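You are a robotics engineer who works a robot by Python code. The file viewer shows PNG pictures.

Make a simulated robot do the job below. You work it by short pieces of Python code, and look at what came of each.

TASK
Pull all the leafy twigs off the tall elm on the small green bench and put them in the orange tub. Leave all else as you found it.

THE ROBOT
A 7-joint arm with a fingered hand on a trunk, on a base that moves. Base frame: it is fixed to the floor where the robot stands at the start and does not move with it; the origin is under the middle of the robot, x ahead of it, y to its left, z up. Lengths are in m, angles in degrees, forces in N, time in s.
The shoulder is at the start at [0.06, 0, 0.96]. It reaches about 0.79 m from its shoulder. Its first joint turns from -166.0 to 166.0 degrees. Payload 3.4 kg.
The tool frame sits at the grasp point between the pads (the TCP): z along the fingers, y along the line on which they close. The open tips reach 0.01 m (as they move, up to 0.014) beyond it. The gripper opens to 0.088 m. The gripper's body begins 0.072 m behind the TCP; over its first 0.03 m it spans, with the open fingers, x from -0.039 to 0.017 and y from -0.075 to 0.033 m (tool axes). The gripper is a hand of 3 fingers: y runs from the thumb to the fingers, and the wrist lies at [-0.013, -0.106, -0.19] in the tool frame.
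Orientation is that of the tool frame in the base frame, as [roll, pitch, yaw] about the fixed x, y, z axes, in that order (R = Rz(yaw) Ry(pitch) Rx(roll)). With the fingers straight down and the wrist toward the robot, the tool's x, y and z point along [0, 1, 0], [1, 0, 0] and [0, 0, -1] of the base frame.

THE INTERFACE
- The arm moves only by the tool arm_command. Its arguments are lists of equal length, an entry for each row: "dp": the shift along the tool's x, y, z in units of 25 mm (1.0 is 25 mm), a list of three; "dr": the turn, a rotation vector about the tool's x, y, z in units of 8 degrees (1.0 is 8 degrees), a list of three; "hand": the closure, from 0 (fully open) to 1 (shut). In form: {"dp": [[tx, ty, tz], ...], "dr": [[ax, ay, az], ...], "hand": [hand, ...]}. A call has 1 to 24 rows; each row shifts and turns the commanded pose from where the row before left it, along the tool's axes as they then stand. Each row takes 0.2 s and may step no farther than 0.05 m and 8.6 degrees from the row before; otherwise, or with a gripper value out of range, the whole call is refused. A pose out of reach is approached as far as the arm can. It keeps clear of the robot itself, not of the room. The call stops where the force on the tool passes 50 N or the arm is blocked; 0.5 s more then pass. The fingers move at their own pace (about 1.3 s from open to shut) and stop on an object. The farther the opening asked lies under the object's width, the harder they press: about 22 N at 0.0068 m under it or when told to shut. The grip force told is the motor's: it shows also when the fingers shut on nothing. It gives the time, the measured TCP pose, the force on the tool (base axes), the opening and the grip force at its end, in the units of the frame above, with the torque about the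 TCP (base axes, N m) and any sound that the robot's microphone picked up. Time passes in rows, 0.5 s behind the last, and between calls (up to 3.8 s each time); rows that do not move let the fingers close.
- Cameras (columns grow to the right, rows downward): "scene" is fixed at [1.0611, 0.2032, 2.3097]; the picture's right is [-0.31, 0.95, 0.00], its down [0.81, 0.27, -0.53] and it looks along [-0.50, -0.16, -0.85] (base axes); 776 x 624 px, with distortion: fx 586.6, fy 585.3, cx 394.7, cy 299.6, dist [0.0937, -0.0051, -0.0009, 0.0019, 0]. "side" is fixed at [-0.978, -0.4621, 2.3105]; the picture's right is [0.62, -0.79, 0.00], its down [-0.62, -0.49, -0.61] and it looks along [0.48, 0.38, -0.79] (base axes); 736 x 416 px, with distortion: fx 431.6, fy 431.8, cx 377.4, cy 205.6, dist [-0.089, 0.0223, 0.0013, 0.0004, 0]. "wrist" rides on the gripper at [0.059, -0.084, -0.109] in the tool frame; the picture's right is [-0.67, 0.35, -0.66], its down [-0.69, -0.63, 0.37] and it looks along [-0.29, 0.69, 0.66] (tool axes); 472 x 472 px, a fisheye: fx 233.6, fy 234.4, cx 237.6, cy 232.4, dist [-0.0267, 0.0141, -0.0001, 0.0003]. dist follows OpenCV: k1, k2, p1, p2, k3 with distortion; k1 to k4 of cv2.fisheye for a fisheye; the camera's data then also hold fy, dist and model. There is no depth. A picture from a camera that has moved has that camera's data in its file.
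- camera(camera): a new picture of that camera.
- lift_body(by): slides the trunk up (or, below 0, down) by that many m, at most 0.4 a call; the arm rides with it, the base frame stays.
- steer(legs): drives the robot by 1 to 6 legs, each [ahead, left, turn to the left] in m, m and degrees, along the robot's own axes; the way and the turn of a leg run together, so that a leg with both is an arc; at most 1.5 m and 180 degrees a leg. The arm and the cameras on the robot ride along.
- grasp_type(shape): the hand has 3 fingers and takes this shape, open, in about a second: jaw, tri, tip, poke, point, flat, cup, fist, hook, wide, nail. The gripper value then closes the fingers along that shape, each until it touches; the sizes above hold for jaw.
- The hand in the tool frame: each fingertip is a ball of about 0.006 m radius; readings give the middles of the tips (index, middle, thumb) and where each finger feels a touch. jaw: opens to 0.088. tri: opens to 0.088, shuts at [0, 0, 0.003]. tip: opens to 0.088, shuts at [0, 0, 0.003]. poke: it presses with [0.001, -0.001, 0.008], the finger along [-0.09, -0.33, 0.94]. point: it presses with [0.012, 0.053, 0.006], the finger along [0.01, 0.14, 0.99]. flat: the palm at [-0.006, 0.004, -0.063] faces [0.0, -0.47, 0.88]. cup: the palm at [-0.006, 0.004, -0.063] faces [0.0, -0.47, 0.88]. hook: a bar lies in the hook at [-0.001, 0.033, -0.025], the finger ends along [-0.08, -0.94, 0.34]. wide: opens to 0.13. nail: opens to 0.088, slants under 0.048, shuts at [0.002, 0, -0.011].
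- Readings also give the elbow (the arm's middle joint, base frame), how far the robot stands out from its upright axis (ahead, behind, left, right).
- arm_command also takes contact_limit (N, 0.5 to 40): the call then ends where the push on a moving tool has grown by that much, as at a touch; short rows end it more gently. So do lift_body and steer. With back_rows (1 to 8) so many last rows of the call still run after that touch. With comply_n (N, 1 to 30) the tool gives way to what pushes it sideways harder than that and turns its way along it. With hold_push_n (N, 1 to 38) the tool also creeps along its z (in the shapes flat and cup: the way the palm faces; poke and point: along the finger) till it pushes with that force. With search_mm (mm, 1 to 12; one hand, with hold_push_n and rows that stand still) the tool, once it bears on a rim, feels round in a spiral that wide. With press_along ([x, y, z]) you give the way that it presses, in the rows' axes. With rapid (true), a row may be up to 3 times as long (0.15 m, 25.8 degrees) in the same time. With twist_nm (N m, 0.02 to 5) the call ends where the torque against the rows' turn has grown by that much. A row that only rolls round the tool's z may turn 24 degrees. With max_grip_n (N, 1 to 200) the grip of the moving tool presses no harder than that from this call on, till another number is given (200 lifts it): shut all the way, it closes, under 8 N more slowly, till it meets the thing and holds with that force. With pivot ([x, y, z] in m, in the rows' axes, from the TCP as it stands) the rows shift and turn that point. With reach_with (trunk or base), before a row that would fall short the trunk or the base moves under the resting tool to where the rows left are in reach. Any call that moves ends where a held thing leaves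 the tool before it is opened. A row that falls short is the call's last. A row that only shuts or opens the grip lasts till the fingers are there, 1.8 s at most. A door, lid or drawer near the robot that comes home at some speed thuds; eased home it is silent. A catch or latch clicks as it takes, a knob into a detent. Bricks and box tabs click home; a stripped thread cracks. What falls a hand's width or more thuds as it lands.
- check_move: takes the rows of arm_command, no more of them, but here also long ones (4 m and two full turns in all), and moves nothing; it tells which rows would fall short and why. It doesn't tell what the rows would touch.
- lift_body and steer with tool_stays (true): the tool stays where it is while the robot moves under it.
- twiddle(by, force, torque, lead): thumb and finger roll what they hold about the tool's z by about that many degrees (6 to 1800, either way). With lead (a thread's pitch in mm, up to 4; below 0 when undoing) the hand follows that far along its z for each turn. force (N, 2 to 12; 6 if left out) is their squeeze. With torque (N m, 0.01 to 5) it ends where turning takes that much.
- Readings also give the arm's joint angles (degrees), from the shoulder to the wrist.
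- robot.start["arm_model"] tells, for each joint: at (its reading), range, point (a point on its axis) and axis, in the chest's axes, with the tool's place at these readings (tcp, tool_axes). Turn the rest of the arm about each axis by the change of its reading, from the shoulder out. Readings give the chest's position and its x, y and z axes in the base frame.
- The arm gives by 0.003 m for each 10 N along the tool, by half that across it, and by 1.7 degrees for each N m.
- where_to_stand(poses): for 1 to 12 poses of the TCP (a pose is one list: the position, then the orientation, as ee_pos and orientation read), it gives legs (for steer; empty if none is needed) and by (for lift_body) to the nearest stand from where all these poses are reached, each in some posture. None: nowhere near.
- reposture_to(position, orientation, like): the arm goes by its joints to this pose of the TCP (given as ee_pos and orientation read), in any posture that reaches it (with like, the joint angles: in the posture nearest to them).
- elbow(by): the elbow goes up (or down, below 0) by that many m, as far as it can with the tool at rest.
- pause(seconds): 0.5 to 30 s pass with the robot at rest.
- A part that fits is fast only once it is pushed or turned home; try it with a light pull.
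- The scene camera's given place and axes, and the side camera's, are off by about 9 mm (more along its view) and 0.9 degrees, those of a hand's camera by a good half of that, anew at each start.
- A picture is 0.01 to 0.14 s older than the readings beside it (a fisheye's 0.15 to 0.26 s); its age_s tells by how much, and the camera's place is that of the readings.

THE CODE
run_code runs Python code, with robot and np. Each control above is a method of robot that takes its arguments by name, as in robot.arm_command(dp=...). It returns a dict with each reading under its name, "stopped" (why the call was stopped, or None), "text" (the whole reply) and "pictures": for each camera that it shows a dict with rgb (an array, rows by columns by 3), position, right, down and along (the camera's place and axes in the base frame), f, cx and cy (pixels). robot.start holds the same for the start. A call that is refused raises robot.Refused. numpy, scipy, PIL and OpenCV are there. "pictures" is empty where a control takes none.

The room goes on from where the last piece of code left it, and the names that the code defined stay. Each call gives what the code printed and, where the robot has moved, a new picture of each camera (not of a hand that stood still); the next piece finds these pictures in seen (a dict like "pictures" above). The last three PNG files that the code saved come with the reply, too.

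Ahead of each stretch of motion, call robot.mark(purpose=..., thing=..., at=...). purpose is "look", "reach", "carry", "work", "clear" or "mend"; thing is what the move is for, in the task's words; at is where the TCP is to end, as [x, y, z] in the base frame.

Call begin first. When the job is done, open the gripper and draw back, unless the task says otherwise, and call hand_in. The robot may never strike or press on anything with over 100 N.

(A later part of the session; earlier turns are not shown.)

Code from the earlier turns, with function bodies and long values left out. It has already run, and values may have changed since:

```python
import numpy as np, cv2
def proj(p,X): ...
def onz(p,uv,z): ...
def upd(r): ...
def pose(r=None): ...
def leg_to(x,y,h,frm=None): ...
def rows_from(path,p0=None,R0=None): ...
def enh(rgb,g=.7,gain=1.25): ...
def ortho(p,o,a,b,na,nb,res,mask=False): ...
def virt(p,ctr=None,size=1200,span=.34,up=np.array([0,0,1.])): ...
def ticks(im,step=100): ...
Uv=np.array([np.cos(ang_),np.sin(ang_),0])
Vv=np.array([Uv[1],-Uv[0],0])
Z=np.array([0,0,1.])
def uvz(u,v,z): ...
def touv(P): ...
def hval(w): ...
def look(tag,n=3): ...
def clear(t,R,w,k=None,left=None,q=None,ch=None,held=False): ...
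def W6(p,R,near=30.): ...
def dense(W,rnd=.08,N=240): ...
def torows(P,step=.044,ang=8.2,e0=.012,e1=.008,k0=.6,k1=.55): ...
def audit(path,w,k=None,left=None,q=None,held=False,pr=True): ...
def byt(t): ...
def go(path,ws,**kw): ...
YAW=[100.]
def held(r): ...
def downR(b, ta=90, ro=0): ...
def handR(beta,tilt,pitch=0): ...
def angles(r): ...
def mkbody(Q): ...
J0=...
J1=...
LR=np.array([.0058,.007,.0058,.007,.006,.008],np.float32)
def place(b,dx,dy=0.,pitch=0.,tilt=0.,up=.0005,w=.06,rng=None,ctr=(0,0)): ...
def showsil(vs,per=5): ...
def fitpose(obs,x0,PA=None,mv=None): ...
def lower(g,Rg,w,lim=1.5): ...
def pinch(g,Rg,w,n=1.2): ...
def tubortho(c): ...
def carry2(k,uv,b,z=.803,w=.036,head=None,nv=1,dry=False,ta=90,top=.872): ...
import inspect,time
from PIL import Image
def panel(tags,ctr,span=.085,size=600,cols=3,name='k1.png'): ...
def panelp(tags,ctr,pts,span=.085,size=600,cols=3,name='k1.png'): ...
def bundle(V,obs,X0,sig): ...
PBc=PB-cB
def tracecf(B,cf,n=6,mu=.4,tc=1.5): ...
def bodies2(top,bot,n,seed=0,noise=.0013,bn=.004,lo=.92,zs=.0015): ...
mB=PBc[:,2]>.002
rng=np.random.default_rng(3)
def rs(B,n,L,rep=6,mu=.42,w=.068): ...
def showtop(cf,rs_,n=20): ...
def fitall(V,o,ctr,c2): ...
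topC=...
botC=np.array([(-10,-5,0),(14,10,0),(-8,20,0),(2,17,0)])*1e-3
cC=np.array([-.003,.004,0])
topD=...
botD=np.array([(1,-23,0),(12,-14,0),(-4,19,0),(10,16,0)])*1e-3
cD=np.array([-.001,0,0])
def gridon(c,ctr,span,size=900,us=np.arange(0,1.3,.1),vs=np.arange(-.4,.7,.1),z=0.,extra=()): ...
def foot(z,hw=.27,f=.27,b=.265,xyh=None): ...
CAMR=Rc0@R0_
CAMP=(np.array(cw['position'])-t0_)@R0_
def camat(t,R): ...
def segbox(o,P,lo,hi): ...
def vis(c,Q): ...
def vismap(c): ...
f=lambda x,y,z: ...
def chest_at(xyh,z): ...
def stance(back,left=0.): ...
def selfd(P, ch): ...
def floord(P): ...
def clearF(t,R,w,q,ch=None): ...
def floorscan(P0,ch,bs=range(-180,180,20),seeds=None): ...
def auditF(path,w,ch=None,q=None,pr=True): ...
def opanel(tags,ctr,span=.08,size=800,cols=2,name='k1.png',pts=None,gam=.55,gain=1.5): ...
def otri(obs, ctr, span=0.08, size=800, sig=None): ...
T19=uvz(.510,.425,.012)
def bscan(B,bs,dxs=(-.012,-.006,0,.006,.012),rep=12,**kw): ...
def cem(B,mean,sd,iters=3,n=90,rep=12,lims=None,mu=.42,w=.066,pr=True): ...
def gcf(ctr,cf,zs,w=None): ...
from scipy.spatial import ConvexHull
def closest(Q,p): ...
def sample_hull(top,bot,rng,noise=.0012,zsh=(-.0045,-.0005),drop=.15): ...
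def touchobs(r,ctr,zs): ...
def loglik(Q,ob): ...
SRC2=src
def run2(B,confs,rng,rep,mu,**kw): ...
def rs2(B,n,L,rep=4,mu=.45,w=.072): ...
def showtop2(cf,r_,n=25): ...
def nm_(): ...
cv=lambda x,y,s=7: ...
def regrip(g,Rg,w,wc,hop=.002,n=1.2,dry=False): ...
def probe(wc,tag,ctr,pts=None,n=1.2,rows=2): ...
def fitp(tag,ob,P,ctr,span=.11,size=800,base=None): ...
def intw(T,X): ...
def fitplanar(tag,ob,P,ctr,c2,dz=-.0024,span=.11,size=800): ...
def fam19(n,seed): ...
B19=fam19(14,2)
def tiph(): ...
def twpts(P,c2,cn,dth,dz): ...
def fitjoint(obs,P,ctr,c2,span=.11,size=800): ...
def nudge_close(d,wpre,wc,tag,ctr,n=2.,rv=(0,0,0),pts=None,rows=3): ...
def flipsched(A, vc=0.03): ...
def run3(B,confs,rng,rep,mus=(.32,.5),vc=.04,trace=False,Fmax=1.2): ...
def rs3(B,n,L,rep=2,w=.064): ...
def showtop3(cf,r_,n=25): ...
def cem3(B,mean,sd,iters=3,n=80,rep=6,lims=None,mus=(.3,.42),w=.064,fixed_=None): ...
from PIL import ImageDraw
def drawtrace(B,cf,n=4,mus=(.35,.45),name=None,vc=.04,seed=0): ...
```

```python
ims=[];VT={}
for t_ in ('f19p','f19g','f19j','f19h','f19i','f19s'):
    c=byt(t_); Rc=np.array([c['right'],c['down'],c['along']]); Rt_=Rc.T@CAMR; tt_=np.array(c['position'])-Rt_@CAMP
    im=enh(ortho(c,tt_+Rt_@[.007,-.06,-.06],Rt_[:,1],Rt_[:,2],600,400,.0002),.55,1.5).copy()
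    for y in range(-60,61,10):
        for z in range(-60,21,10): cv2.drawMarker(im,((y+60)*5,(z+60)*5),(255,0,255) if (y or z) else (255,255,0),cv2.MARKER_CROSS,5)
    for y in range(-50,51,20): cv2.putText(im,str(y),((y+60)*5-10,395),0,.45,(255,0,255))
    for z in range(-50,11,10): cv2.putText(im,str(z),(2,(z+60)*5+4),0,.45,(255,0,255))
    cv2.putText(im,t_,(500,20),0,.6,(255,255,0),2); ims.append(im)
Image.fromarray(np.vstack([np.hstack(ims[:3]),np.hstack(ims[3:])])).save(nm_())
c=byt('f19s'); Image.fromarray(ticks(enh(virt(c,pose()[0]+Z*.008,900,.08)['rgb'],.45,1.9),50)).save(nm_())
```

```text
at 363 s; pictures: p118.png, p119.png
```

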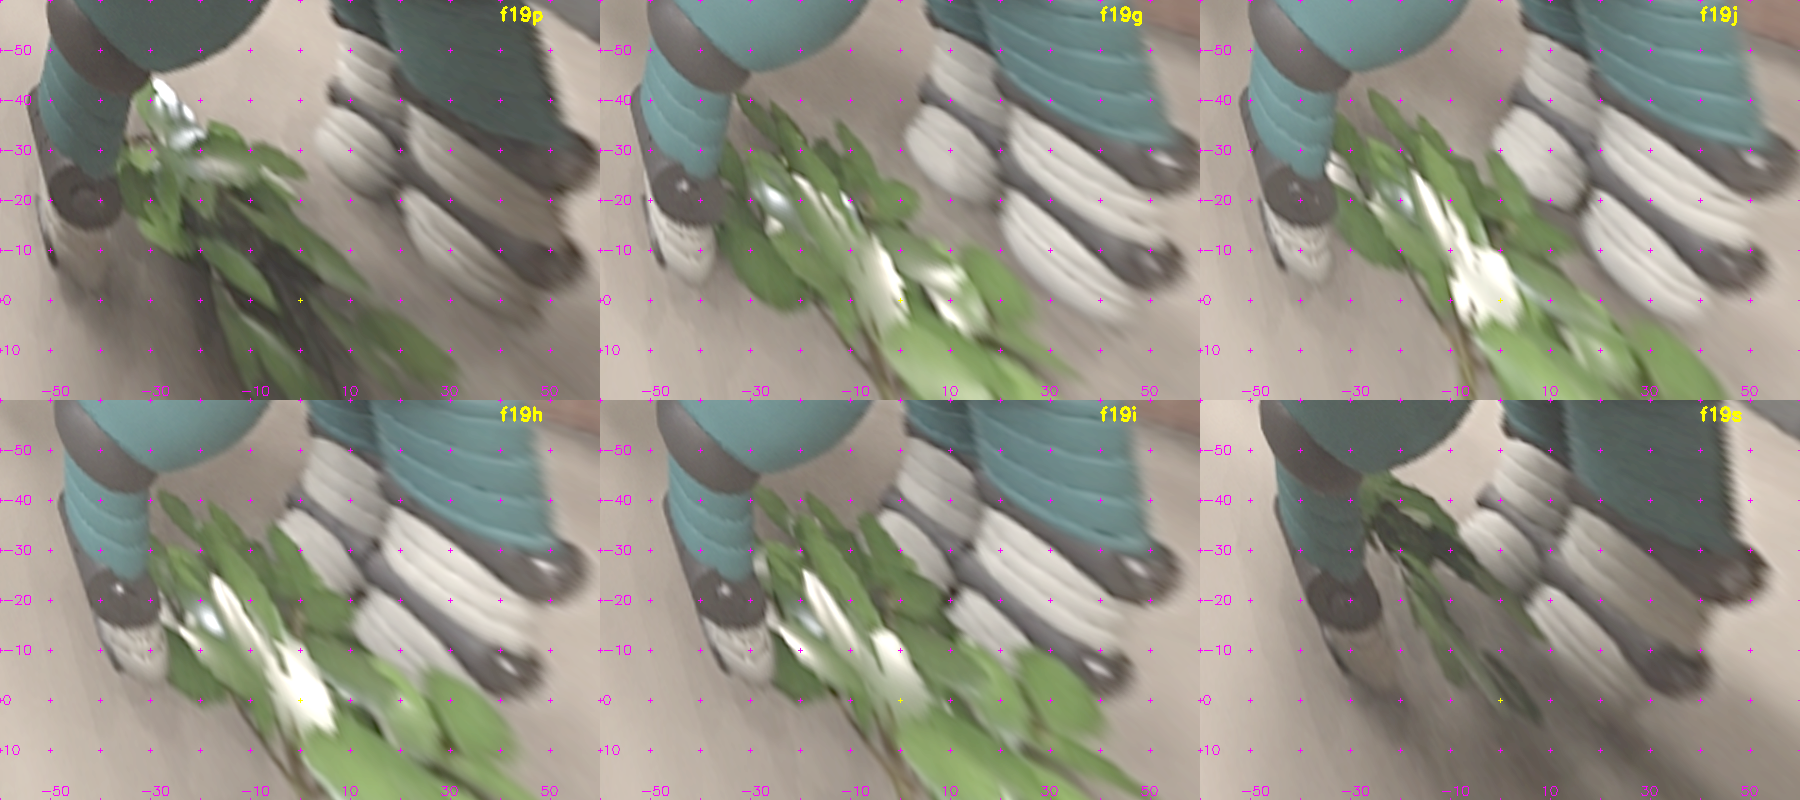

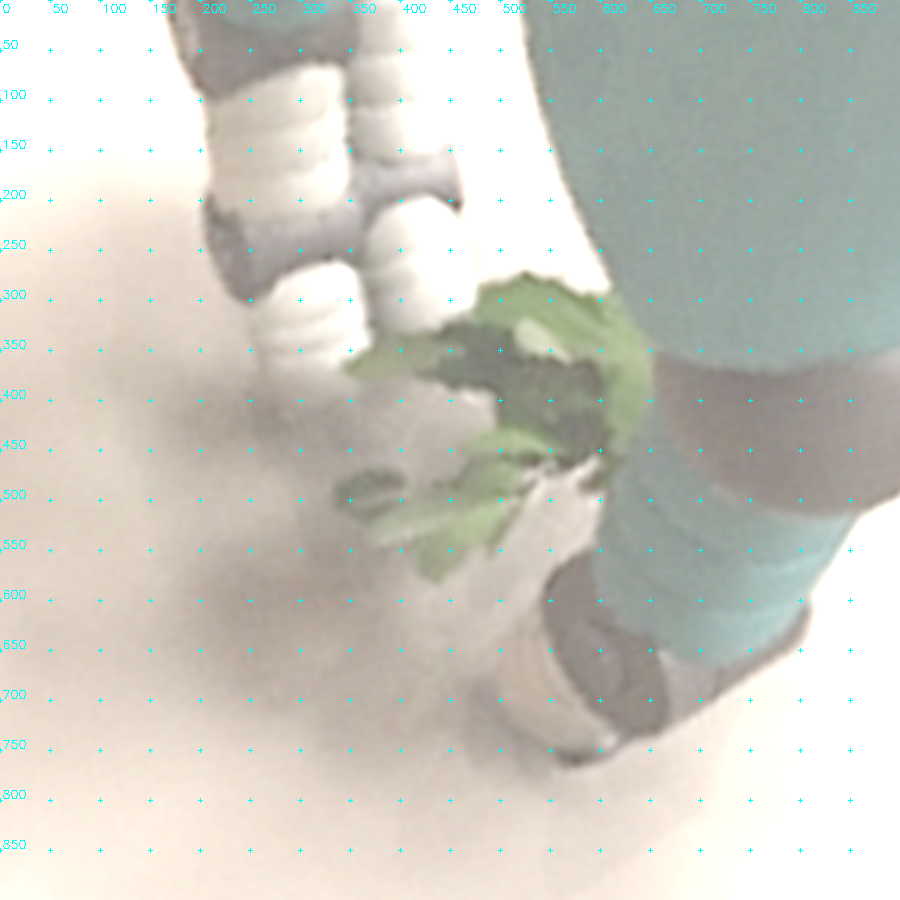

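```python
J0old,J1old=J0.copy(),J1.copy()
J0[2,1]=[0,-.023,-.016]; J1[2,1]=[0,-.048,-.019]; J0[2,2]=[.003,-.027,-.043]; J1[2,2]=[.003,-.042,-.043]; J0[2,0]=[0,-.0065,.003]; J1[2,0]=[0,-.05,.0025]
J0[:2,1,1]=.018; J0[:2,1,2]=-.009; J1[:2,1,2]=-.014; LR[5]=.0075
src=SRC2.replace('def simulate2(','def simulate4(').replace('hook=None):','hook=None,init=None):').replace('if hook: g,R=hook(t,g0,R0)','if hook:\n            if it%5==0: gn,Rn,smin=hook(t+5*dt,g0,R0); dg=(gn-g)/5; dR=(Rn-R)/5\n            g=g+dg; R=R+dR')
src=src.replace('    smin=(np.ones(n)','    if init is not None: x,M,s=[np.array(a,f4) for a in init]\n    smin=(np.ones(n)').replace('if t>.1: s=','if t>.02: s=').replace('    return (ok,ang,out) if trace else (ok,ang)','    return dict(ok=ok,ang=ang,out=out,x=x,M=M,s=s,fn=fn,Pt=Pc-nw*LR[:,None],nw=nw,g=g,R=R,zmin=zmin)').replace('it%125==0: out.append((round(t,2),x.copy(),s.copy(),fn.copy(),M.copy()))','it%125==0: out.append((round(t,2),x.copy(),s.copy(),fn.copy(),M.copy(),g.copy(),R.copy(),Pc-nw*LR[:,None]))')
SRC4=src; exec(src)
def seghook(T,W,DY,DZ,DP,DX=None):
    # piecewise-linear schedule: T (k,), others (n,k); shifts are horizontal y / vertical
    def hook(t,g0,R0):
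        j=min(max(np.searchsorted(T,t)-1,0),len(T)-2); f=np.clip((t-T[j])/(T[j+1]-T[j]),0,1); I=lambda A:A[:,j]*(1-f)+A[:,j+1]*f
        y=R0[:,:,1].copy(); y[:,2]=0; y/=np.linalg.norm(y,axis=1)[:,None]; g=g0+y*I(DY)[:,None]; g[:,2]+=I(DZ)
        if DX is not None: g=g+np.cross(y,[0,0,-1.])*I(DX)[:,None]
        a=np.radians(I(DP)); Rx=np.zeros((len(a),3,3)); Rx[:,0,0]=1; Rx[:,1,1]=Rx[:,2,2]=np.cos(a); Rx[:,2,1]=np.sin(a); Rx[:,1,2]=-np.sin(a)
        return g.astype(np.float32),(R0@Rx).astype(np.float32),(I(W)/.088).astype(np.float32)[:,None]
    return hook
B19=fam19(30,3); n=900; rg_=np.random.default_rng(5); G=[];Rr=[]
for i in range(n): g_,R_=place(b=-14.5,dx=.003,dy=0,pitch=-3.5,tilt=7,up=.001+rg_.uniform(-.0005,.001),w=.05,rng=rg_); G.append(g_);Rr.append(R_)
bi=rg_.integers(0,30,n); mu=rg_.uniform(.25,.7,n); T=np.array([0,.6,.75,.95,1.15,1.35,1.55]); W=np.tile([.064,.0434,.0434,.0365,.0365,.031,.031],(n,1)); O_=np.zeros_like(W)
t0=time.time(); H_=simulate4(B19,bi,G,Rr,W[:,0],mu,hook=seghook(T,W,O_,O_,O_),tc=1.55,tl=.001,v=.04,trace=True,Fmax=.9); print(time.time()-t0)
def tiltdeg(M): return np.degrees(np.arccos(np.clip(M[:,2,2],-1,1)))
o7,o11=H_['out'][7],H_['out'][11]; tp=np.einsum('nkj,nji->nki',o11[7]-o11[5][:,None],o11[6]); zt=np.where(o11[3][:,4]>=o11[3][:,5],tp[:,4,2],tp[:,5,2])
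m1=(o7[2].sum(1)*44<44.5); m2=m1&(o11[3][:,4:].sum(1)>.05)&(np.abs(zt+.0148)<.006); m3=m1&(H_['s'].sum(1)*44<33)&(tiltdeg(H_['M'])>33)&(tiltdeg(H_['M'])<65)
print(m1.mean(),m2.mean(),m3.mean(),(m2&m3).sum()); 
for lo in (.25,.35,.45,.55): k=(mu>lo)&(mu<lo+.1); print(lo,m1[k].mean().round(2),m2[k].mean().round(2),m3[k].mean().round(2))
print('tilts',np.percentile(tiltdeg(o7[4])[m3],[10,50,90]),np.percentile(tiltdeg(o11[4])[m3],[10,50,90]),np.percentile(tiltdeg(H_['M'])[m3],[10,50,90]),'zt',np.percentile(zt[m3],[10,50,90]))
```

```text
12.874465465545654
0.35555555555555557 0.14777777777777779 0.3477777777777778 128
0.25 0.87 0.28 0.87
0.35 0.59 0.27 0.58
0.45 0.12 0.1 0.1
0.55 0.0 0.0 0.0
tilts [12.6479 16.8489 20.3532] [26.2622 29.2627 32.3006] [37.089  39.0611 41.8076] zt [-0.0216 -0.0183 -0.0121]
at 363 s; pictures: none, as the robot has not moved
```

```python
sel=np.where(m2&m3&(mu>.28))[0]; print(len(sel))
STT=dict(B=B19,bi=bi[sel],mu=mu[sel],x=H_['x'][sel],M=H_['M'][sel],s=H_['s'][sel],g=H_['g'][sel],R=H_['R'][sel])
def cont(S,X,rep,w0,trace=False,Fmax=1.2):
    # X rows: w1,dy1,dz1,dp1,dx1,w2,dy2,dz2,dp2,dx2
    X=np.repeat(np.atleast_2d(X),rep,0); n=len(X); j=rng.integers(0,len(S['bi']),n); z=np.zeros(n)
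    T=np.array([0,.4,.8,1.1,1.5,1.8]); W=np.c_[z+w0,X[:,0],X[:,5],z,z,z]; DY=np.c_[z,X[:,1],X[:,6],X[:,6],X[:,6],X[:,6]]; DZ=np.c_[z,X[:,2],X[:,7],X[:,7],X[:,7]+.035,X[:,7]+.035]; DP=np.c_[z,X[:,3],X[:,8],X[:,8],X[:,8],X[:,8]]; DX=np.c_[z,X[:,4],X[:,9],X[:,9],X[:,9],X[:,9]]
    o=simulate4(S['B'],S['bi'][j],S['g'][j],S['R'][j],W[:,0],S['mu'][j],hook=seghook(T,W,DY,DZ,DP,DX),tc=1.8,tl=.001,v=.04,init=(S['x'][j],S['M'][j],S['s'][j]),trace=trace,Fmax=Fmax); o['j']=j
    return o if trace else (o['ok']>0).reshape(-1,rep).mean(1)
def cemc(S,m,s,w0,iters=4,n=150,rep=6):
    m=np.array(m,float); s=np.array(s,float); U=np.array([1e3,1e3,1e3,1,1e3]*2)
    for it in range(iters):
        X=m+rng.normal(size=(n,10))*s; X[:,[2,7]]=np.maximum(X[:,[2,7]],np.abs(np.radians(X[:,[3,8]]))*.02); X[:,[0,5]]=np.clip(X[:,[0,5]],0,w0+.004)
        y=cont(S,X,rep,w0); el=np.argsort(-y-rng.random(n)*1e-3)[:n//6]; m=X[el].mean(0); s=.4*s+.6*X[el].std(0); print(it,'mean %.2f elite %.2f'%(y.mean(),y[el].mean()),(m*U).round(1),(s*U).round(1))
    return m
t0=time.time(); print('plain shut',cont(STT,[.02,0,0,0,0,.01,0,0,0,0],60,.031))
mc=cemc(STT,[.024,0,.006,0,0,.016,0,.012,0,0],[.005,.006,.006,8,.003,.005,.009,.008,12,.005],.031,5); print(cont(STT,mc,100,.031),time.time()-t0)
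```

```text
115
plain shut [0.1667]
0 mean 0.85 elite 1.00 [23.9  0.6  7.9  0.8 -0.5 15.9  2.1 14.1  4.9 -1.4] [ 4.6  6.3  4.8  8.9  2.9  5.   9.3  6.9 11.3  4.7]
1 mean 0.88 elite 1.00 [23.   1.2  8.4 -1.2 -0.8 17.1  4.4 12.9  6.6 -2.1] [ 4.4  5.3  3.5 10.   2.8  4.8  7.7  5.2 10.3  5.2]
2 mean 0.91 elite 1.00 [22.7  1.6  8.7  3.3 -1.2 19.   4.  12.8  5.2 -4.4] [ 4.3  4.9  3.3 10.1  2.7  4.5  7.6  3.9 10.4  5.2]
3 mean 0.91 elite 1.00 [23.9  0.9  7.7  1.  -0.5 19.8  6.  13.   4.  -4. ] [ 4.   4.8  3.4 11.6  2.5  3.7  7.3  3.4 10.   5.3]
4 mean 0.93 elite 1.00 [23.5  0.5  8.4  2.7 -0.8 20.   8.6 13.3  5.6 -5.3] [ 4.4  5.   3.1 10.2  2.6  3.6  7.3  2.8 10.3  4.9]
[0.98] 92.32790637016296
at 363 s; pictures: none, as the robot has not moved
```

```python
def sched(steps,n=1.8,**kw):
    # steps: (dx,dy,dz up,w) cumulative, in the level hand frame
    t,R=pose(); y=R[:,1].copy(); y[2]=0; y/=np.linalg.norm(y); x=np.cross(y,-Z)
    path=[(t+x*s[0]+y*s[1]+Z*s[2],R) for s in steps]; dp,dr=rows_from(path)
    r=upd(robot.arm_command(dp=dp,dr=dr,hand=[hval(s[3]) if s[3]>0 else 1. for s in steps],max_grip_n=n,**kw)); angles(r); print(r['fingertips'],r['t'],r['stopped'],'tips',tiph()); return r
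def peek(tag,span=.12,gam=.5,gain=1.6):
    c=look(tag,3); Image.fromarray(ticks(enh(virt(c,pose()[0],800,span)['rgb'],gam,gain),100)).save(nm_())
robot.mark(purpose='mend',thing='fallen leafy twig',at=(pose()[0]+Z*.014).tolist())
r=sched([(0,0,.004,.031),(-.0005,.0005,.008,.027),(-.001,.002,.011,.023),(-.002,.004,.0135,.019),(-.002,.004,.0135,.015),(-.002,.004,.0135,-1),(-.002,.004,.0135,-1),(-.002,.004,.0135,-1)]); peek('f19t')
```

```text
w 0.0183 grip 2.0 F [-0.23, 0.27, -0.02] z 0.0250
   index {'p': [4.0, 9.1, 4.2], 'lat': -5, 'down': 15}
   middle {'p': [-7.3, 11.0, 3.9], 'lat': 17, 'down': 19}
   thumb {'p': [0.1, -11.1, 0.4], 'lat': -1, 'down': -24}
[[0.0045, 0.0139, 0.0029], [-0.0088, 0.0158, 0.0022], [0.0002, -0.0153, 0.0023]] 364.9 None tips [23.5 22.7 21.8]
at 365 s; pictures: scene, wrist, side, p120.png
```

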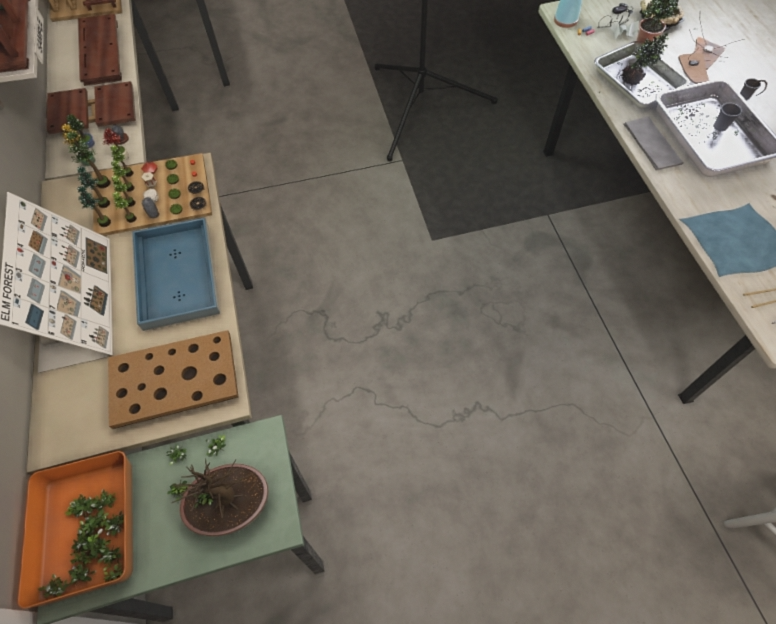

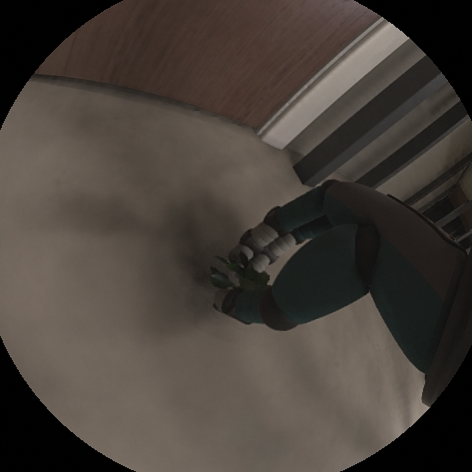

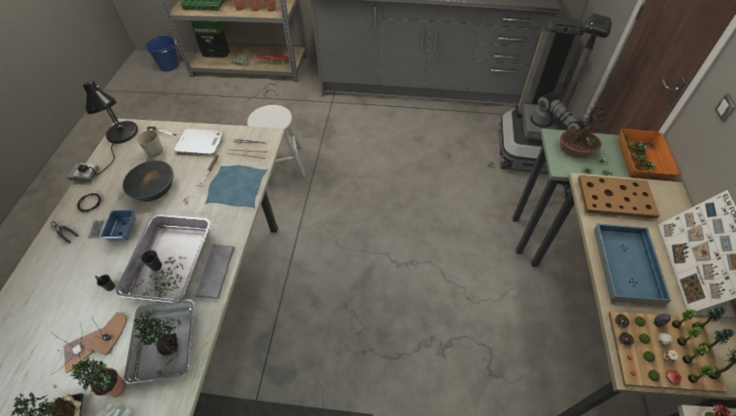

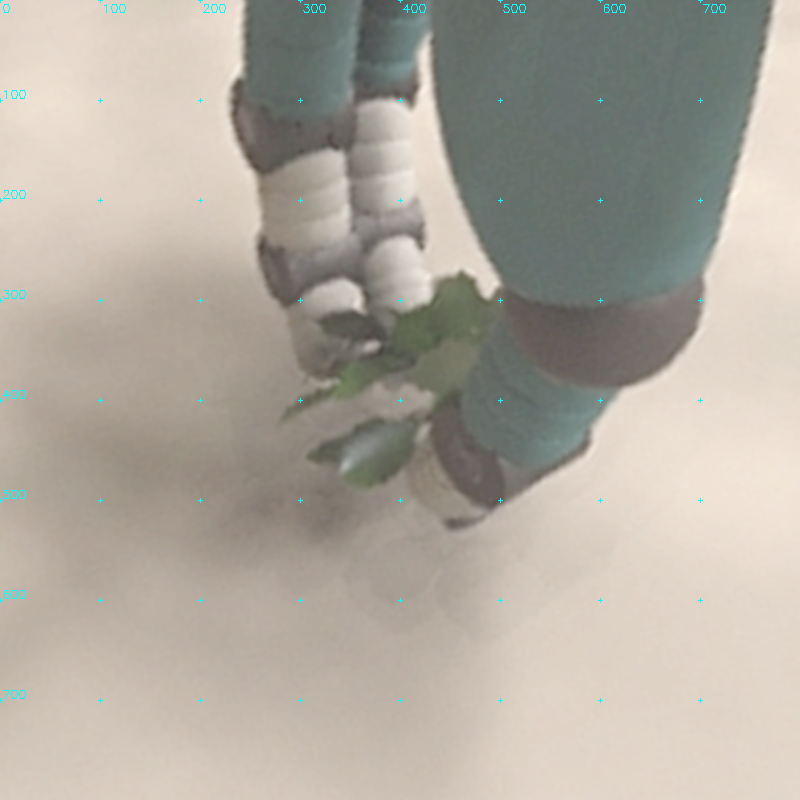

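```python
robot.mark(purpose='mend',thing='fallen leafy twig',at=(pose()[0]+Z*.05).tolist())
r=sched([(0,0,.005,-1),(0,0,.014,-1),(0,0,.027,-1),(0,0,.04,-1),(0,0,.05,-1)],n=1.8); peek('f19u',.16)
```

```text
w 0.0183 grip 1.8 F None z 0.0740
   index {'p': [4.8, 9.6, 4.6], 'lat': 3, 'down': 21}
   middle {'p': [-6.8, 11.4, 4.4], 'lat': 24, 'down': 26}
   thumb {'p': [0.9, -11.0, 1.6], 'lat': 9, 'down': -9}
[[0.0045, 0.0139, 0.0029], [-0.0088, 0.0158, 0.0022], [0.0002, -0.0153, 0.0023]] 366.2 None tips [72.5 71.7 70.8]
at 366 s; pictures: scene, wrist, side, p121.png
```

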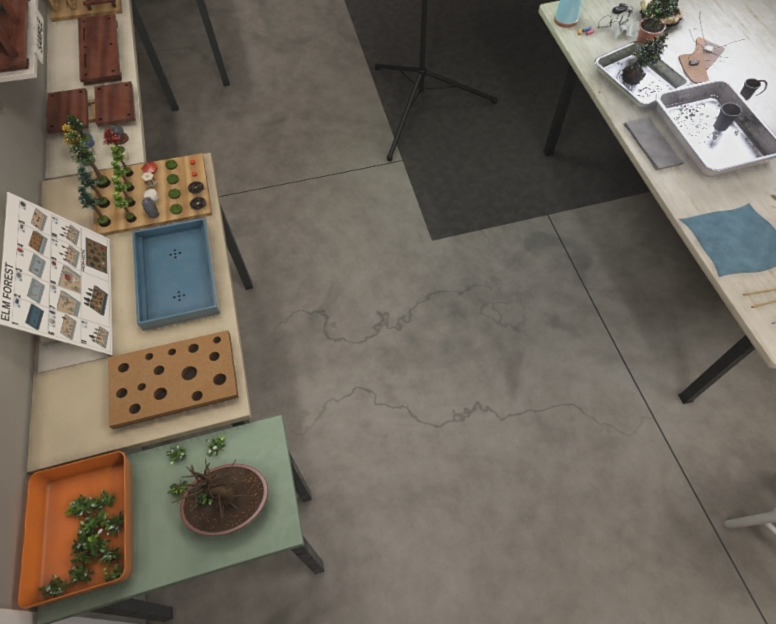

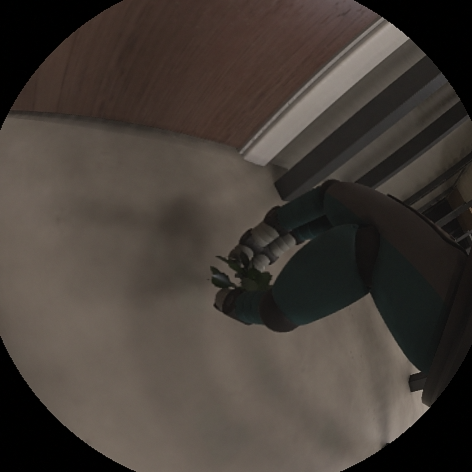

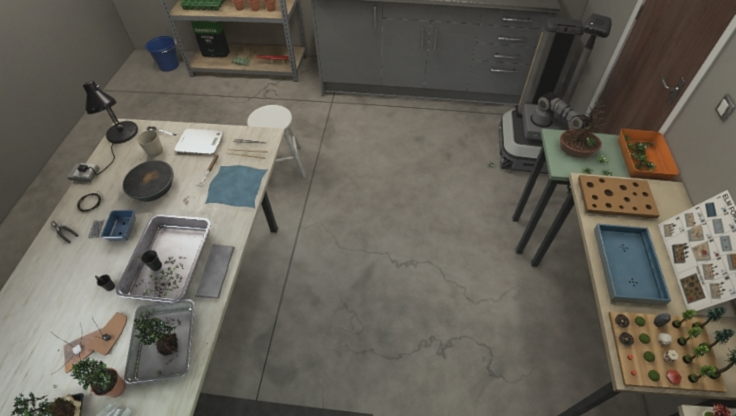

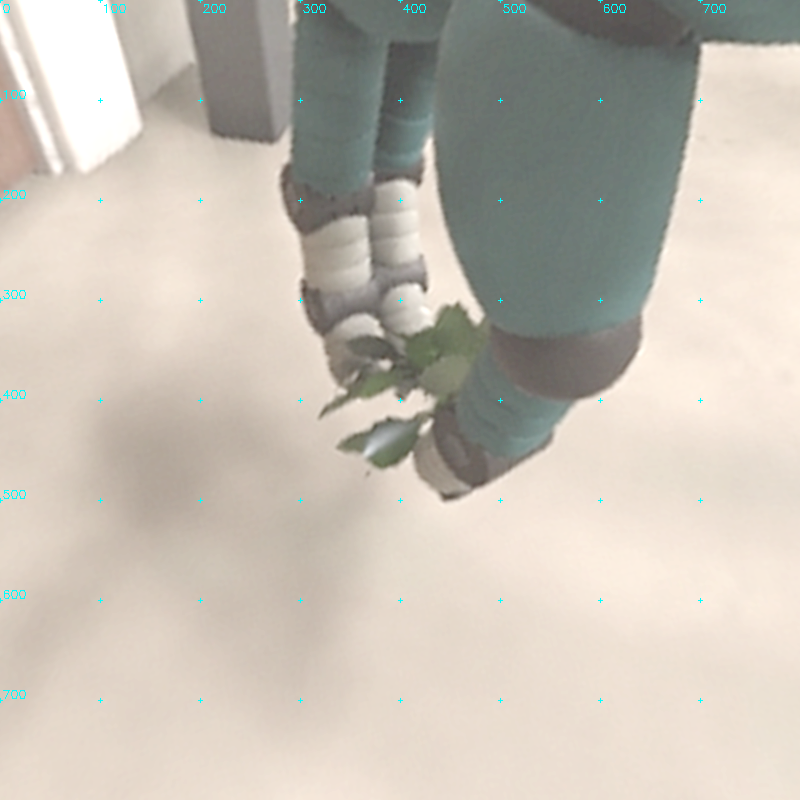

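```python
def fam(top,bot,n,seed,zr,noise=.001,bn=.003):
    rg_=np.random.default_rng(seed); out=[]
    for i in range(n):
        T=top+rg_.normal(size=top.shape)*noise; T[:,2]=np.maximum(T[:,2]+rg_.uniform(*zr),0); out.append(mkbody(np.vstack([T,bot+np.c_[rg_.normal(size=(len(bot),2))*bn,np.zeros(len(bot))]])*[1,-1,1]))
    return out
BB=fam(PBc[mB],PBc[~mB]*[1,1,0],12,1,(-.004,0)); BC=fam(topC-cC,botC-cC,12,2,(-.003,0)); BD=fam(topD-cD,botD-cD,12,3,(-.002,.0005))
def scan3(B,bs,dxs=(-.005,0,.005),pitches=(0.,),rep=10,mus=(.28,.45),**kw):
    confs=[{**dict(b=b,dx=dx,dy=0.,pitch=p,tilt=0.,up=.0008,w=.066,w1=.030,w2=.018,dz=.014,sy=0.,dp=0.),**kw} for b in bs for p in pitches for dx in dxs]
    k=max(1,1000//rep); return (np.vstack([run3(B,confs[i:i+k],rng,rep,mus) for i in range(0,len(confs),k)])>0).mean(1).reshape(len(bs),-1)
t0=time.time(); bs=list(range(-180,180,15)); sB,sC,sD=[scan3(B,bs) for B in (BB,BC,BD)]; print(time.time()-t0)
for b,x,y,z in zip(bs,sB,sC,sD): print('%4d'%b,' B',x,' C',y,' D',z)
```

```text
53.746567726135254
-180  B [0.6 0.7 0.6]  C [0.1 0.4 0.4]  D [0.9 0.9 0.8]
-165  B [0.2 0.8 0.4]  C [0.  0.3 0.1]  D [0.7 0.9 0.9]
-150  B [0.3 0.2 0.3]  C [0.  0.  0.1]  D [0.4 0.8 1. ]
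-135  B [0.3 0.7 0.6]  C [0.1 0.3 0.1]  D [0.5 0.6 0.7]
-120  B [0.1 0.7 0.8]  C [0.7 0.6 0.4]  D [0.1 0.4 0. ]
-105  B [0.1 0.4 0.4]  C [0.6 0.9 0.8]  D [0.6 0.4 0.3]
 -90  B [0.5 0.6 0.3]  C [0.8 1.  1. ]  D [0.5 0.3 0.2]
 -75  B [0.7 0.5 0.2]  C [0.5 1.  1. ]  D [0.4 0.5 0.3]
 -60  B [0.7 0.7 0.6]  C [0.1 0.9 0.9]  D [0.2 0.5 0.6]
 -45  B [0.4 0.4 0.9]  C [0.2 0.8 0.1]  D [0.5 0.9 1. ]
 -30  B [0.4 0.5 0.7]  C [0.7 0.8 0.4]  D [0.7 0.9 1. ]
 -15  B [0.7 0.7 0.7]  C [0.8 0.9 0.4]  D [0.7 1.  1. ]
   0  B [0.7 0.6 0.6]  C [0.5 0.7 0.3]  D [0.6 0.8 0.9]
  15  B [0.3 0.4 0. ]  C [0.1 0.5 0.2]  D [0.7 0.9 0.7]
  30  B [0.6 0.3 0.2]  C [0.1 0.1 0.1]  D [0.8 0.9 0.8]
  45  B [0.7 0.6 0.3]  C [0.  0.2 0.4]  D [0.3 0.6 0.6]
  60  B [0.3 0.6 0.4]  C [0.  0.3 0.3]  D [0.  0.8 0.8]
  75  B [0.4 0.7 0.6]  C [0.2 0.7 0.8]  D [0.  0.5 0.7]
  90  B [0.  0.5 0.7]  C [0.6 1.  1. ]  D [0.2 0.4 0.6]
 105  B [0.  0.7 0.7]  C [0.6 0.9 0.7]  D [0.2 0.2 0.1]
 120  B [0.1 0.4 0.5]  C [0.7 0.9 0.3]  D [0.2 0.2 0.1]
 135  B [0.4 0.5 0.6]  C [0.9 1.  0.4]  D [0.9 0.7 0.1]
 150  B [0.5 1.  0.7]  C [0.3 0.9 0.9]  D [0.9 1.  0.3]
 165  B [0.8 0.8 0.6]  C [0.2 0.6 0.9]  D [1.  0.9 0.7]
at 366 s; pictures: none, as the robot has not moved
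```

```python
t,R=pose(); w0=W6(t,R,YAW[0]); e=uvz(.50,.315,.485); we=W6(e,downR(10,85),32.9-10)
P=dense([w0,w0+np.r_[0,0,.1,0,0,0],we]); path=torows(P,step=.04,e0=.01); o=auditF(path,.02); dp,dr=rows_from(path); cm=robot.check_move(dp=dp,dr=dr,hand=[1.]*len(dp)); print(cm['text'])
S0xy=uvz(.80,.325,0); print(S0xy,leg_to(S0xy[0],S0xy[1],-147.1))
if o[0].min()>.01 and 'every row is in reach' in cm['text']:
    robot.mark(purpose='mend',thing='fallen leafy twig',at=uvz(.23,.49,.82).tolist())
    r=go(path,-1); YAW[0]=we[3]
    if held(r):
        r=upd(robot.lift_body(by=.4)); print(r['stopped'],r['t'],r['grip_width'],r.get('touch'),touv(pose()[0]),touv(np.array(r['elbow'])))
    if held(r):
        r=upd(robot.steer(legs=[leg_to(S0xy[0],S0xy[1],-147.1)])); print(r['stopped'],r['t'],r['grip_width'],r.get('touch'),touv(pose()[0]),touv(np.r_[r['robot x, y, heading'][:2],0]),r['robot x, y, heading'])
```

```text
rows 14 self/room [0.038 0.166] at [0 0] ikerr 0.0002 jump 16 margin 19 [  2.  -4.  29. 121. -25.  39.  51.]
every row is in reach
fingertips at the last pose, as now bent (base frame): [[1.206, -0.276, 0.482], [1.199, -0.264, 0.482], [1.232, -0.26, 0.486]]
[ 1.4729 -0.1138  0.    ] [0.12907552727458915, 0.13496617010288534, 2.700000000000017]
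go: t 369.5 None err mm [0.2 3.9 0.5] deg 0.1 w 0.0166 grip 1.7 q [ -5.  -5.  21. 121. -25.  39.  50.] [] {'touch': [[0.0048, 0.0104, 0.0031], None, [0.0016, -0.0091, 0.0022]]}
None 374.9 0.0165 [[0.0054, 0.0096, 0.0032], None, [0.0012, -0.0095, 0.0024]] [0.5024 0.3115 0.8851] [0.8623 0.2032 1.1929]
None 376.4 0.0165 [[0.0058, 0.01, 0.0018], None, [0.0009, -0.0106, 0.002]] [0.3768 0.4624 0.8865] [0.7999 0.3256 0.    ] [1.4732, -0.1144, -147.0]
at 376 s; pictures: scene, wrist, side
```

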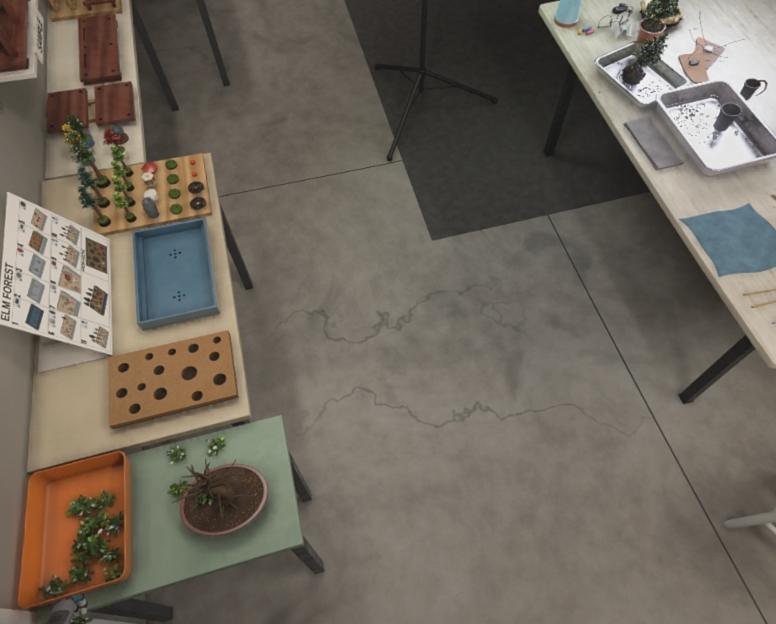

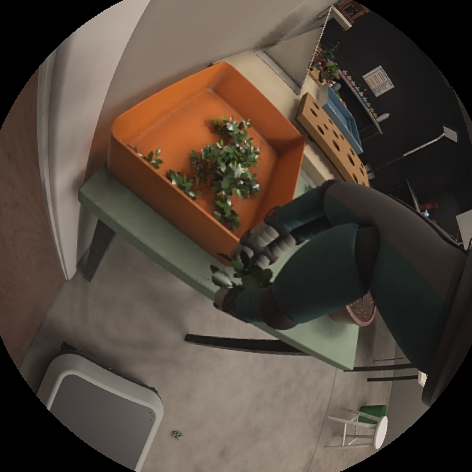

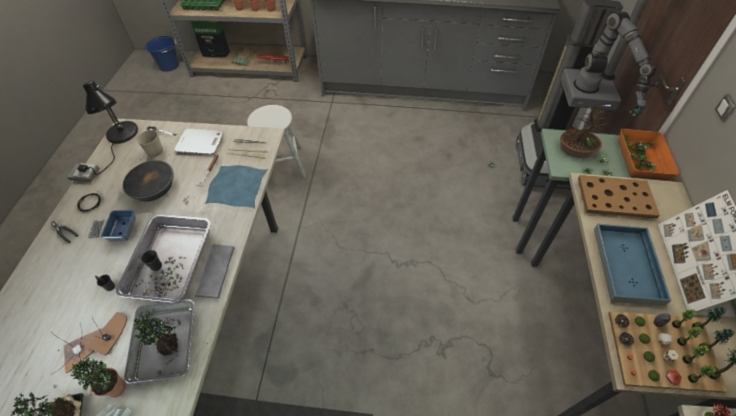

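```python
c=look('s0',3); F0=onz(c,np.array([176.5,434.]),.012); print('twig0',touv(F0))
t,R=pose(); w0=W6(t,R,YAW[0]); e=uvz(.185,.51,.808); we=W6(e,downR(-12,80),32.9+12)
P=dense([w0,we+np.r_[Uv*.02-Vv*.01+Z*.08,0,0,0],we]); path=torows(P,step=.035,e0=.008); o=audit(path,.02,held=True); print(o[0][:,2].round(3)); print('open',clear(e,path[-1][1],.05))
dp,dr=rows_from(path); cm=robot.check_move(dp=dp,dr=dr,hand=[1.]*len(dp)); print(cm['text'])
if o[0][2:,2].min()>.006 and o[0][0,2]>-.012 and 'every row is in reach' in cm['text']:
    robot.mark(purpose='mend',thing='fallen leafy twig',at=e.tolist())
    r=go(path,-1); YAW[0]=we[3]
    if not r['stopped']:
        robot.mark(purpose='clear',thing='leafy twig',at=e.tolist())
        r=upd(robot.arm_command(dp=[[0,0,0]],dr=[[0,0,0]],hand=[hval(.052)],max_grip_n=20)); print(r['grip_width'],r.get('touch'),r.get('heard'))
```

```text
twig0 [ 0.7651 -0.083   0.012 ]
rows 10 clear wood/leaf/room [ 0.1    0.1   -0.008] at [0 0 2] ikerr 0.0001 jump 10 margin 28 [ -3.  48.  26.  65. -30.  46.  22.]
[-0.003 -0.005 -0.008  0.01   0.032  0.029  0.025  0.022  0.02   0.019]
open (0.1, 0.1, np.float64(0.01906681733180617))
every row is in reach
fingertips at the last pose, as now bent (base frame): [[1.051, -0.617, 0.802], [1.039, -0.609, 0.802], [1.067, -0.593, 0.807]]
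at 376 s; pictures: scene, wrist, side
```

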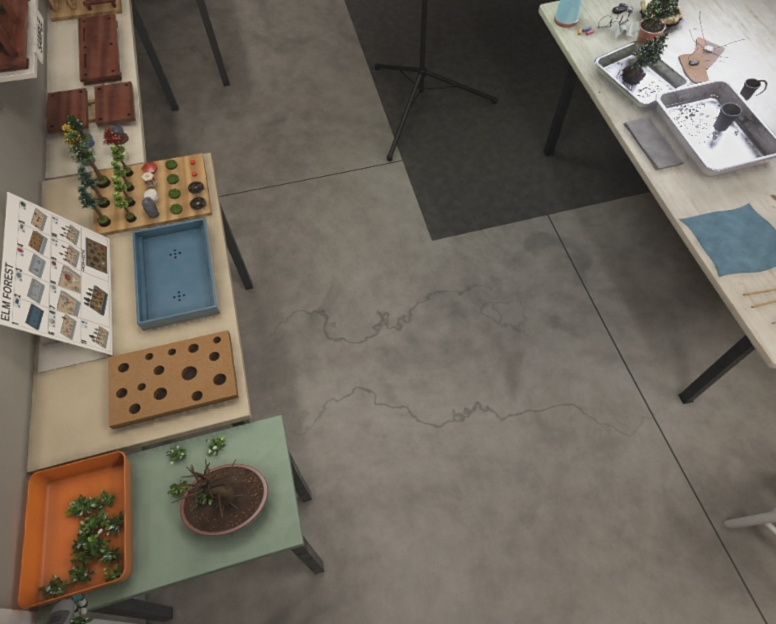

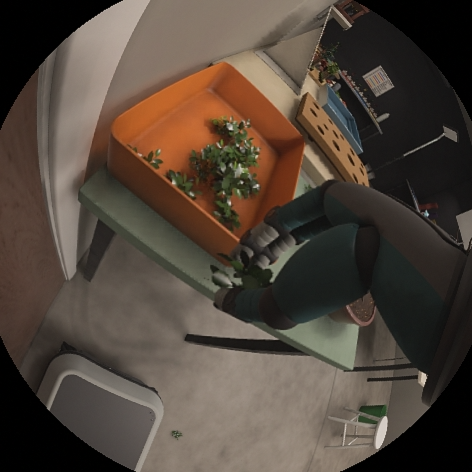

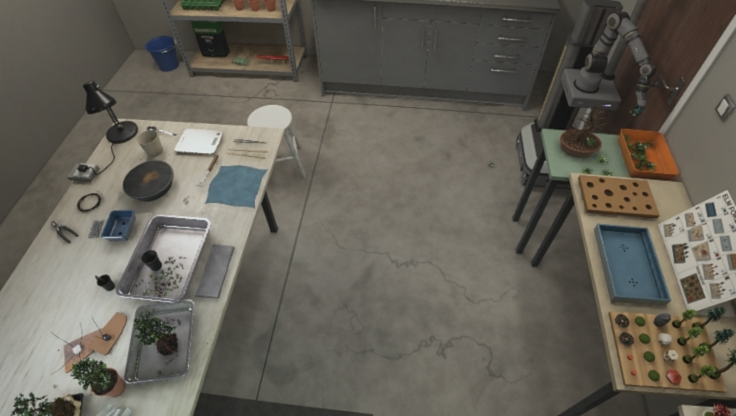

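```python
wm=W6(uvz(.345,.44,.885),downR(0,84),32.9)
P=dense([w0,wm,we+np.r_[Uv*.02-Vv*.015+Z*.08,0,0,0],we]); path=torows(P,step=.035,e0=.008); o=audit(path,.02,held=True); print(o[0][:,2].round(3))
dp,dr=rows_from(path); cm=robot.check_move(dp=dp,dr=dr,hand=[1.]*len(dp)); print(cm['text'])
def letgo(w=.052):
    robot.mark(purpose='clear',thing='leafy twig',at=pose()[0].tolist())
    r=upd(robot.arm_command(dp=[[0,0,0]],dr=[[0,0,0]],hand=[hval(w)],max_grip_n=20)); print('released',r['t'],r['grip_width'],r.get('touch'),r.get('heard')); return r
if o[0][1:,2].min()>.006 and o[0][0,2]>-.002 and 'every row is in reach' in cm['text']:
    robot.mark(purpose='mend',thing='fallen leafy twig',at=e.tolist())
    r=go(path,-1); YAW[0]=we[3]
    if not r['stopped']: letgo()
```

```text
rows 10 clear wood/leaf/room [0.1   0.1   0.006] at [0 0 0] ikerr 0.0001 jump 11 margin 27 [ -6.  47.  22.  65. -26.  45.  20.]
[0.006 0.017 0.018 0.022 0.042 0.039 0.03  0.024 0.021 0.019]
every row is in reach
fingertips at the last pose, as now bent (base frame): [[1.05, -0.617, 0.802], [1.039, -0.609, 0.802], [1.067, -0.593, 0.807]]
go: t 378.9 None err mm [-3.  -2.4  1.5] deg 0.5 w 0.0163 grip 1.6 q [ -6.  48.  21.  64. -25.  46.  20.] [] {'touch': [[0.004, 0.0087, 0.0025], None, [0.001, -0.0095, 0.0013]]}
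released 380.6 0.0497 None None
at 381 s; pictures: scene, wrist, side
```

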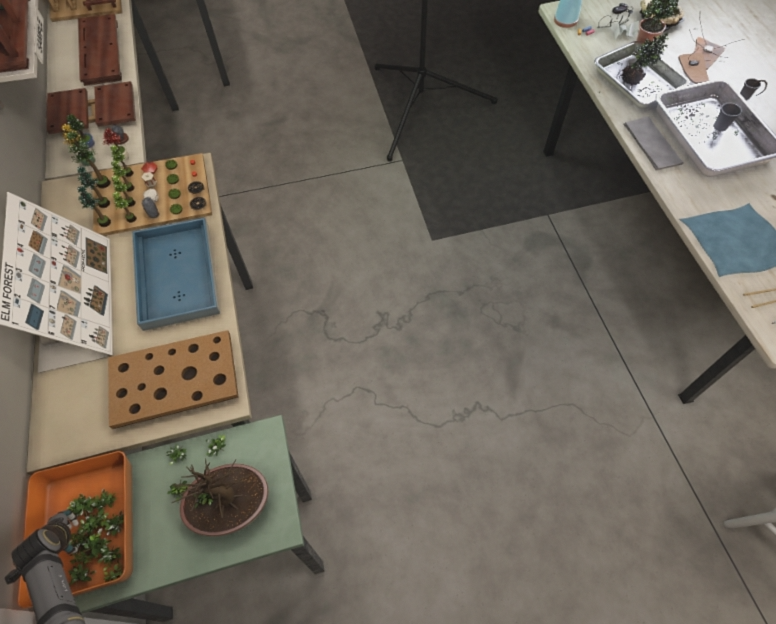

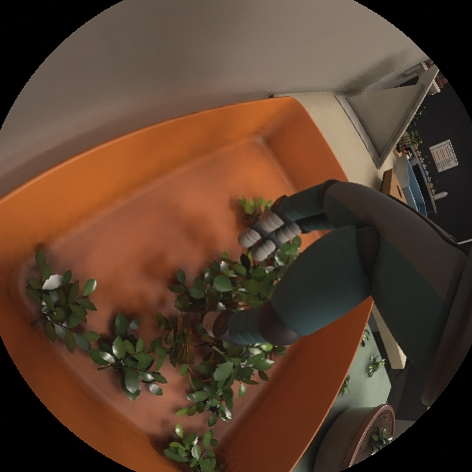

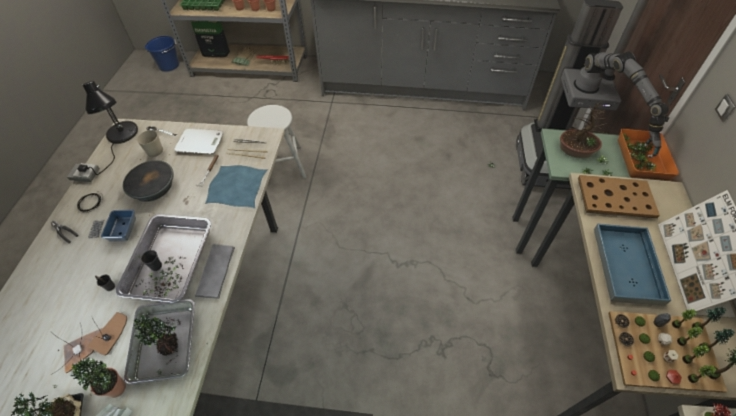

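```python
t,R=pose(); w0=W6(t,R,YAW[0]); T0=uvz(.765,-.083,.012); e=uvz(.765,-.075,.54); we=W6(e,downR(85),32.9-85)
Wp=[w0,w0+np.r_[Uv*.015-Vv*.025+Z*.085,0,0,0],W6(uvz(.40,.36,.90),downR(-5,85),32.9+5),W6(uvz(.47,.06,.84),downR(40),32.9-40),W6(uvz(.72,-.075,.66),downR(80),32.9-80),we]
P=dense(Wp); path=torows(P,step=.048); o=audit(path,.066); o2=auditF(path,.066); print(o[0].min(1).round(3),o2[0][:,0].round(3))
ok=True; dp,dr=rows_from(path); print(len(dp))
cm=robot.check_move(dp=dp[:24],dr=dr[:24],hand=[hval(.066)]*len(dp[:24])); print(cm['text'])
c_=camat(e-Z*.4,path[-1][1]); print(proj(c_,T0).round())
if o[0].min()>.008 and o2[0].min()>.02 and 'every row is in reach' in cm['text'] and o[1]<1e-3:
    robot.mark(purpose='mend',thing='fallen leafy twig',at=(e-Z*.4).tolist())
    r=go(path,[.052]*3+[.066]*(len(path)-3),max_grip_n=20); YAW[0]=we[3]
    if not r['stopped']:
        c=look('f0a',3); r=upd(robot.lift_body(by=-.4)); print(r['stopped'],r['t'],touv(pose()[0]),r['trunk travel left (down, up)']); c=look('f0b',4)
        opanel(['f0a','f0b'],T0,span=.1,name=nm_())
```

```text
rows 25 clear wood/leaf/room [0.1   0.1   0.021] at [0 0 0] ikerr 0.0002 jump 39 margin 7 [  61.   70.  -35.  117.  152.   46. -131.]
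rows 25 self/room [0.051 0.043] at [9 0] ikerr 0.0002 jump 39 margin 7 [  61.   70.  -35.  117.  152.   46. -131.]
[0.021 0.03  0.051 0.054 0.052 0.046 0.051 0.084 0.1   0.1   0.1   0.1   0.1   0.1   0.1   0.1   0.1   0.1   0.1   0.1   0.1   0.1   0.1   0.1
 0.1  ] [0.155 0.158 0.147 0.133 0.118 0.104 0.091 0.065 0.052 0.051 0.059 0.069 0.08  0.091 0.101 0.107 0.107 0.104 0.111 0.115 0.108 0.106 0.105 0.105
 0.105]
25
every row is in reach
fingertips at the last pose, as now bent (base frame): [[1.203, 0.224, 0.541], [1.214, 0.233, 0.541], [1.246, 0.178, 0.543]]
[[157. 298.]]
go: t 387.4 None err mm [-0.9 -0.9 -2. ] deg 0.3 w 0.065 grip 0.1 q [  61.   70.  -34.  118.  154.   46. -133.] [] {}
None 393.0 [ 0.7634 -0.0734  0.1404] [-0.004, 0.586]
at 393 s; pictures: scene, wrist, side, p122.png
```

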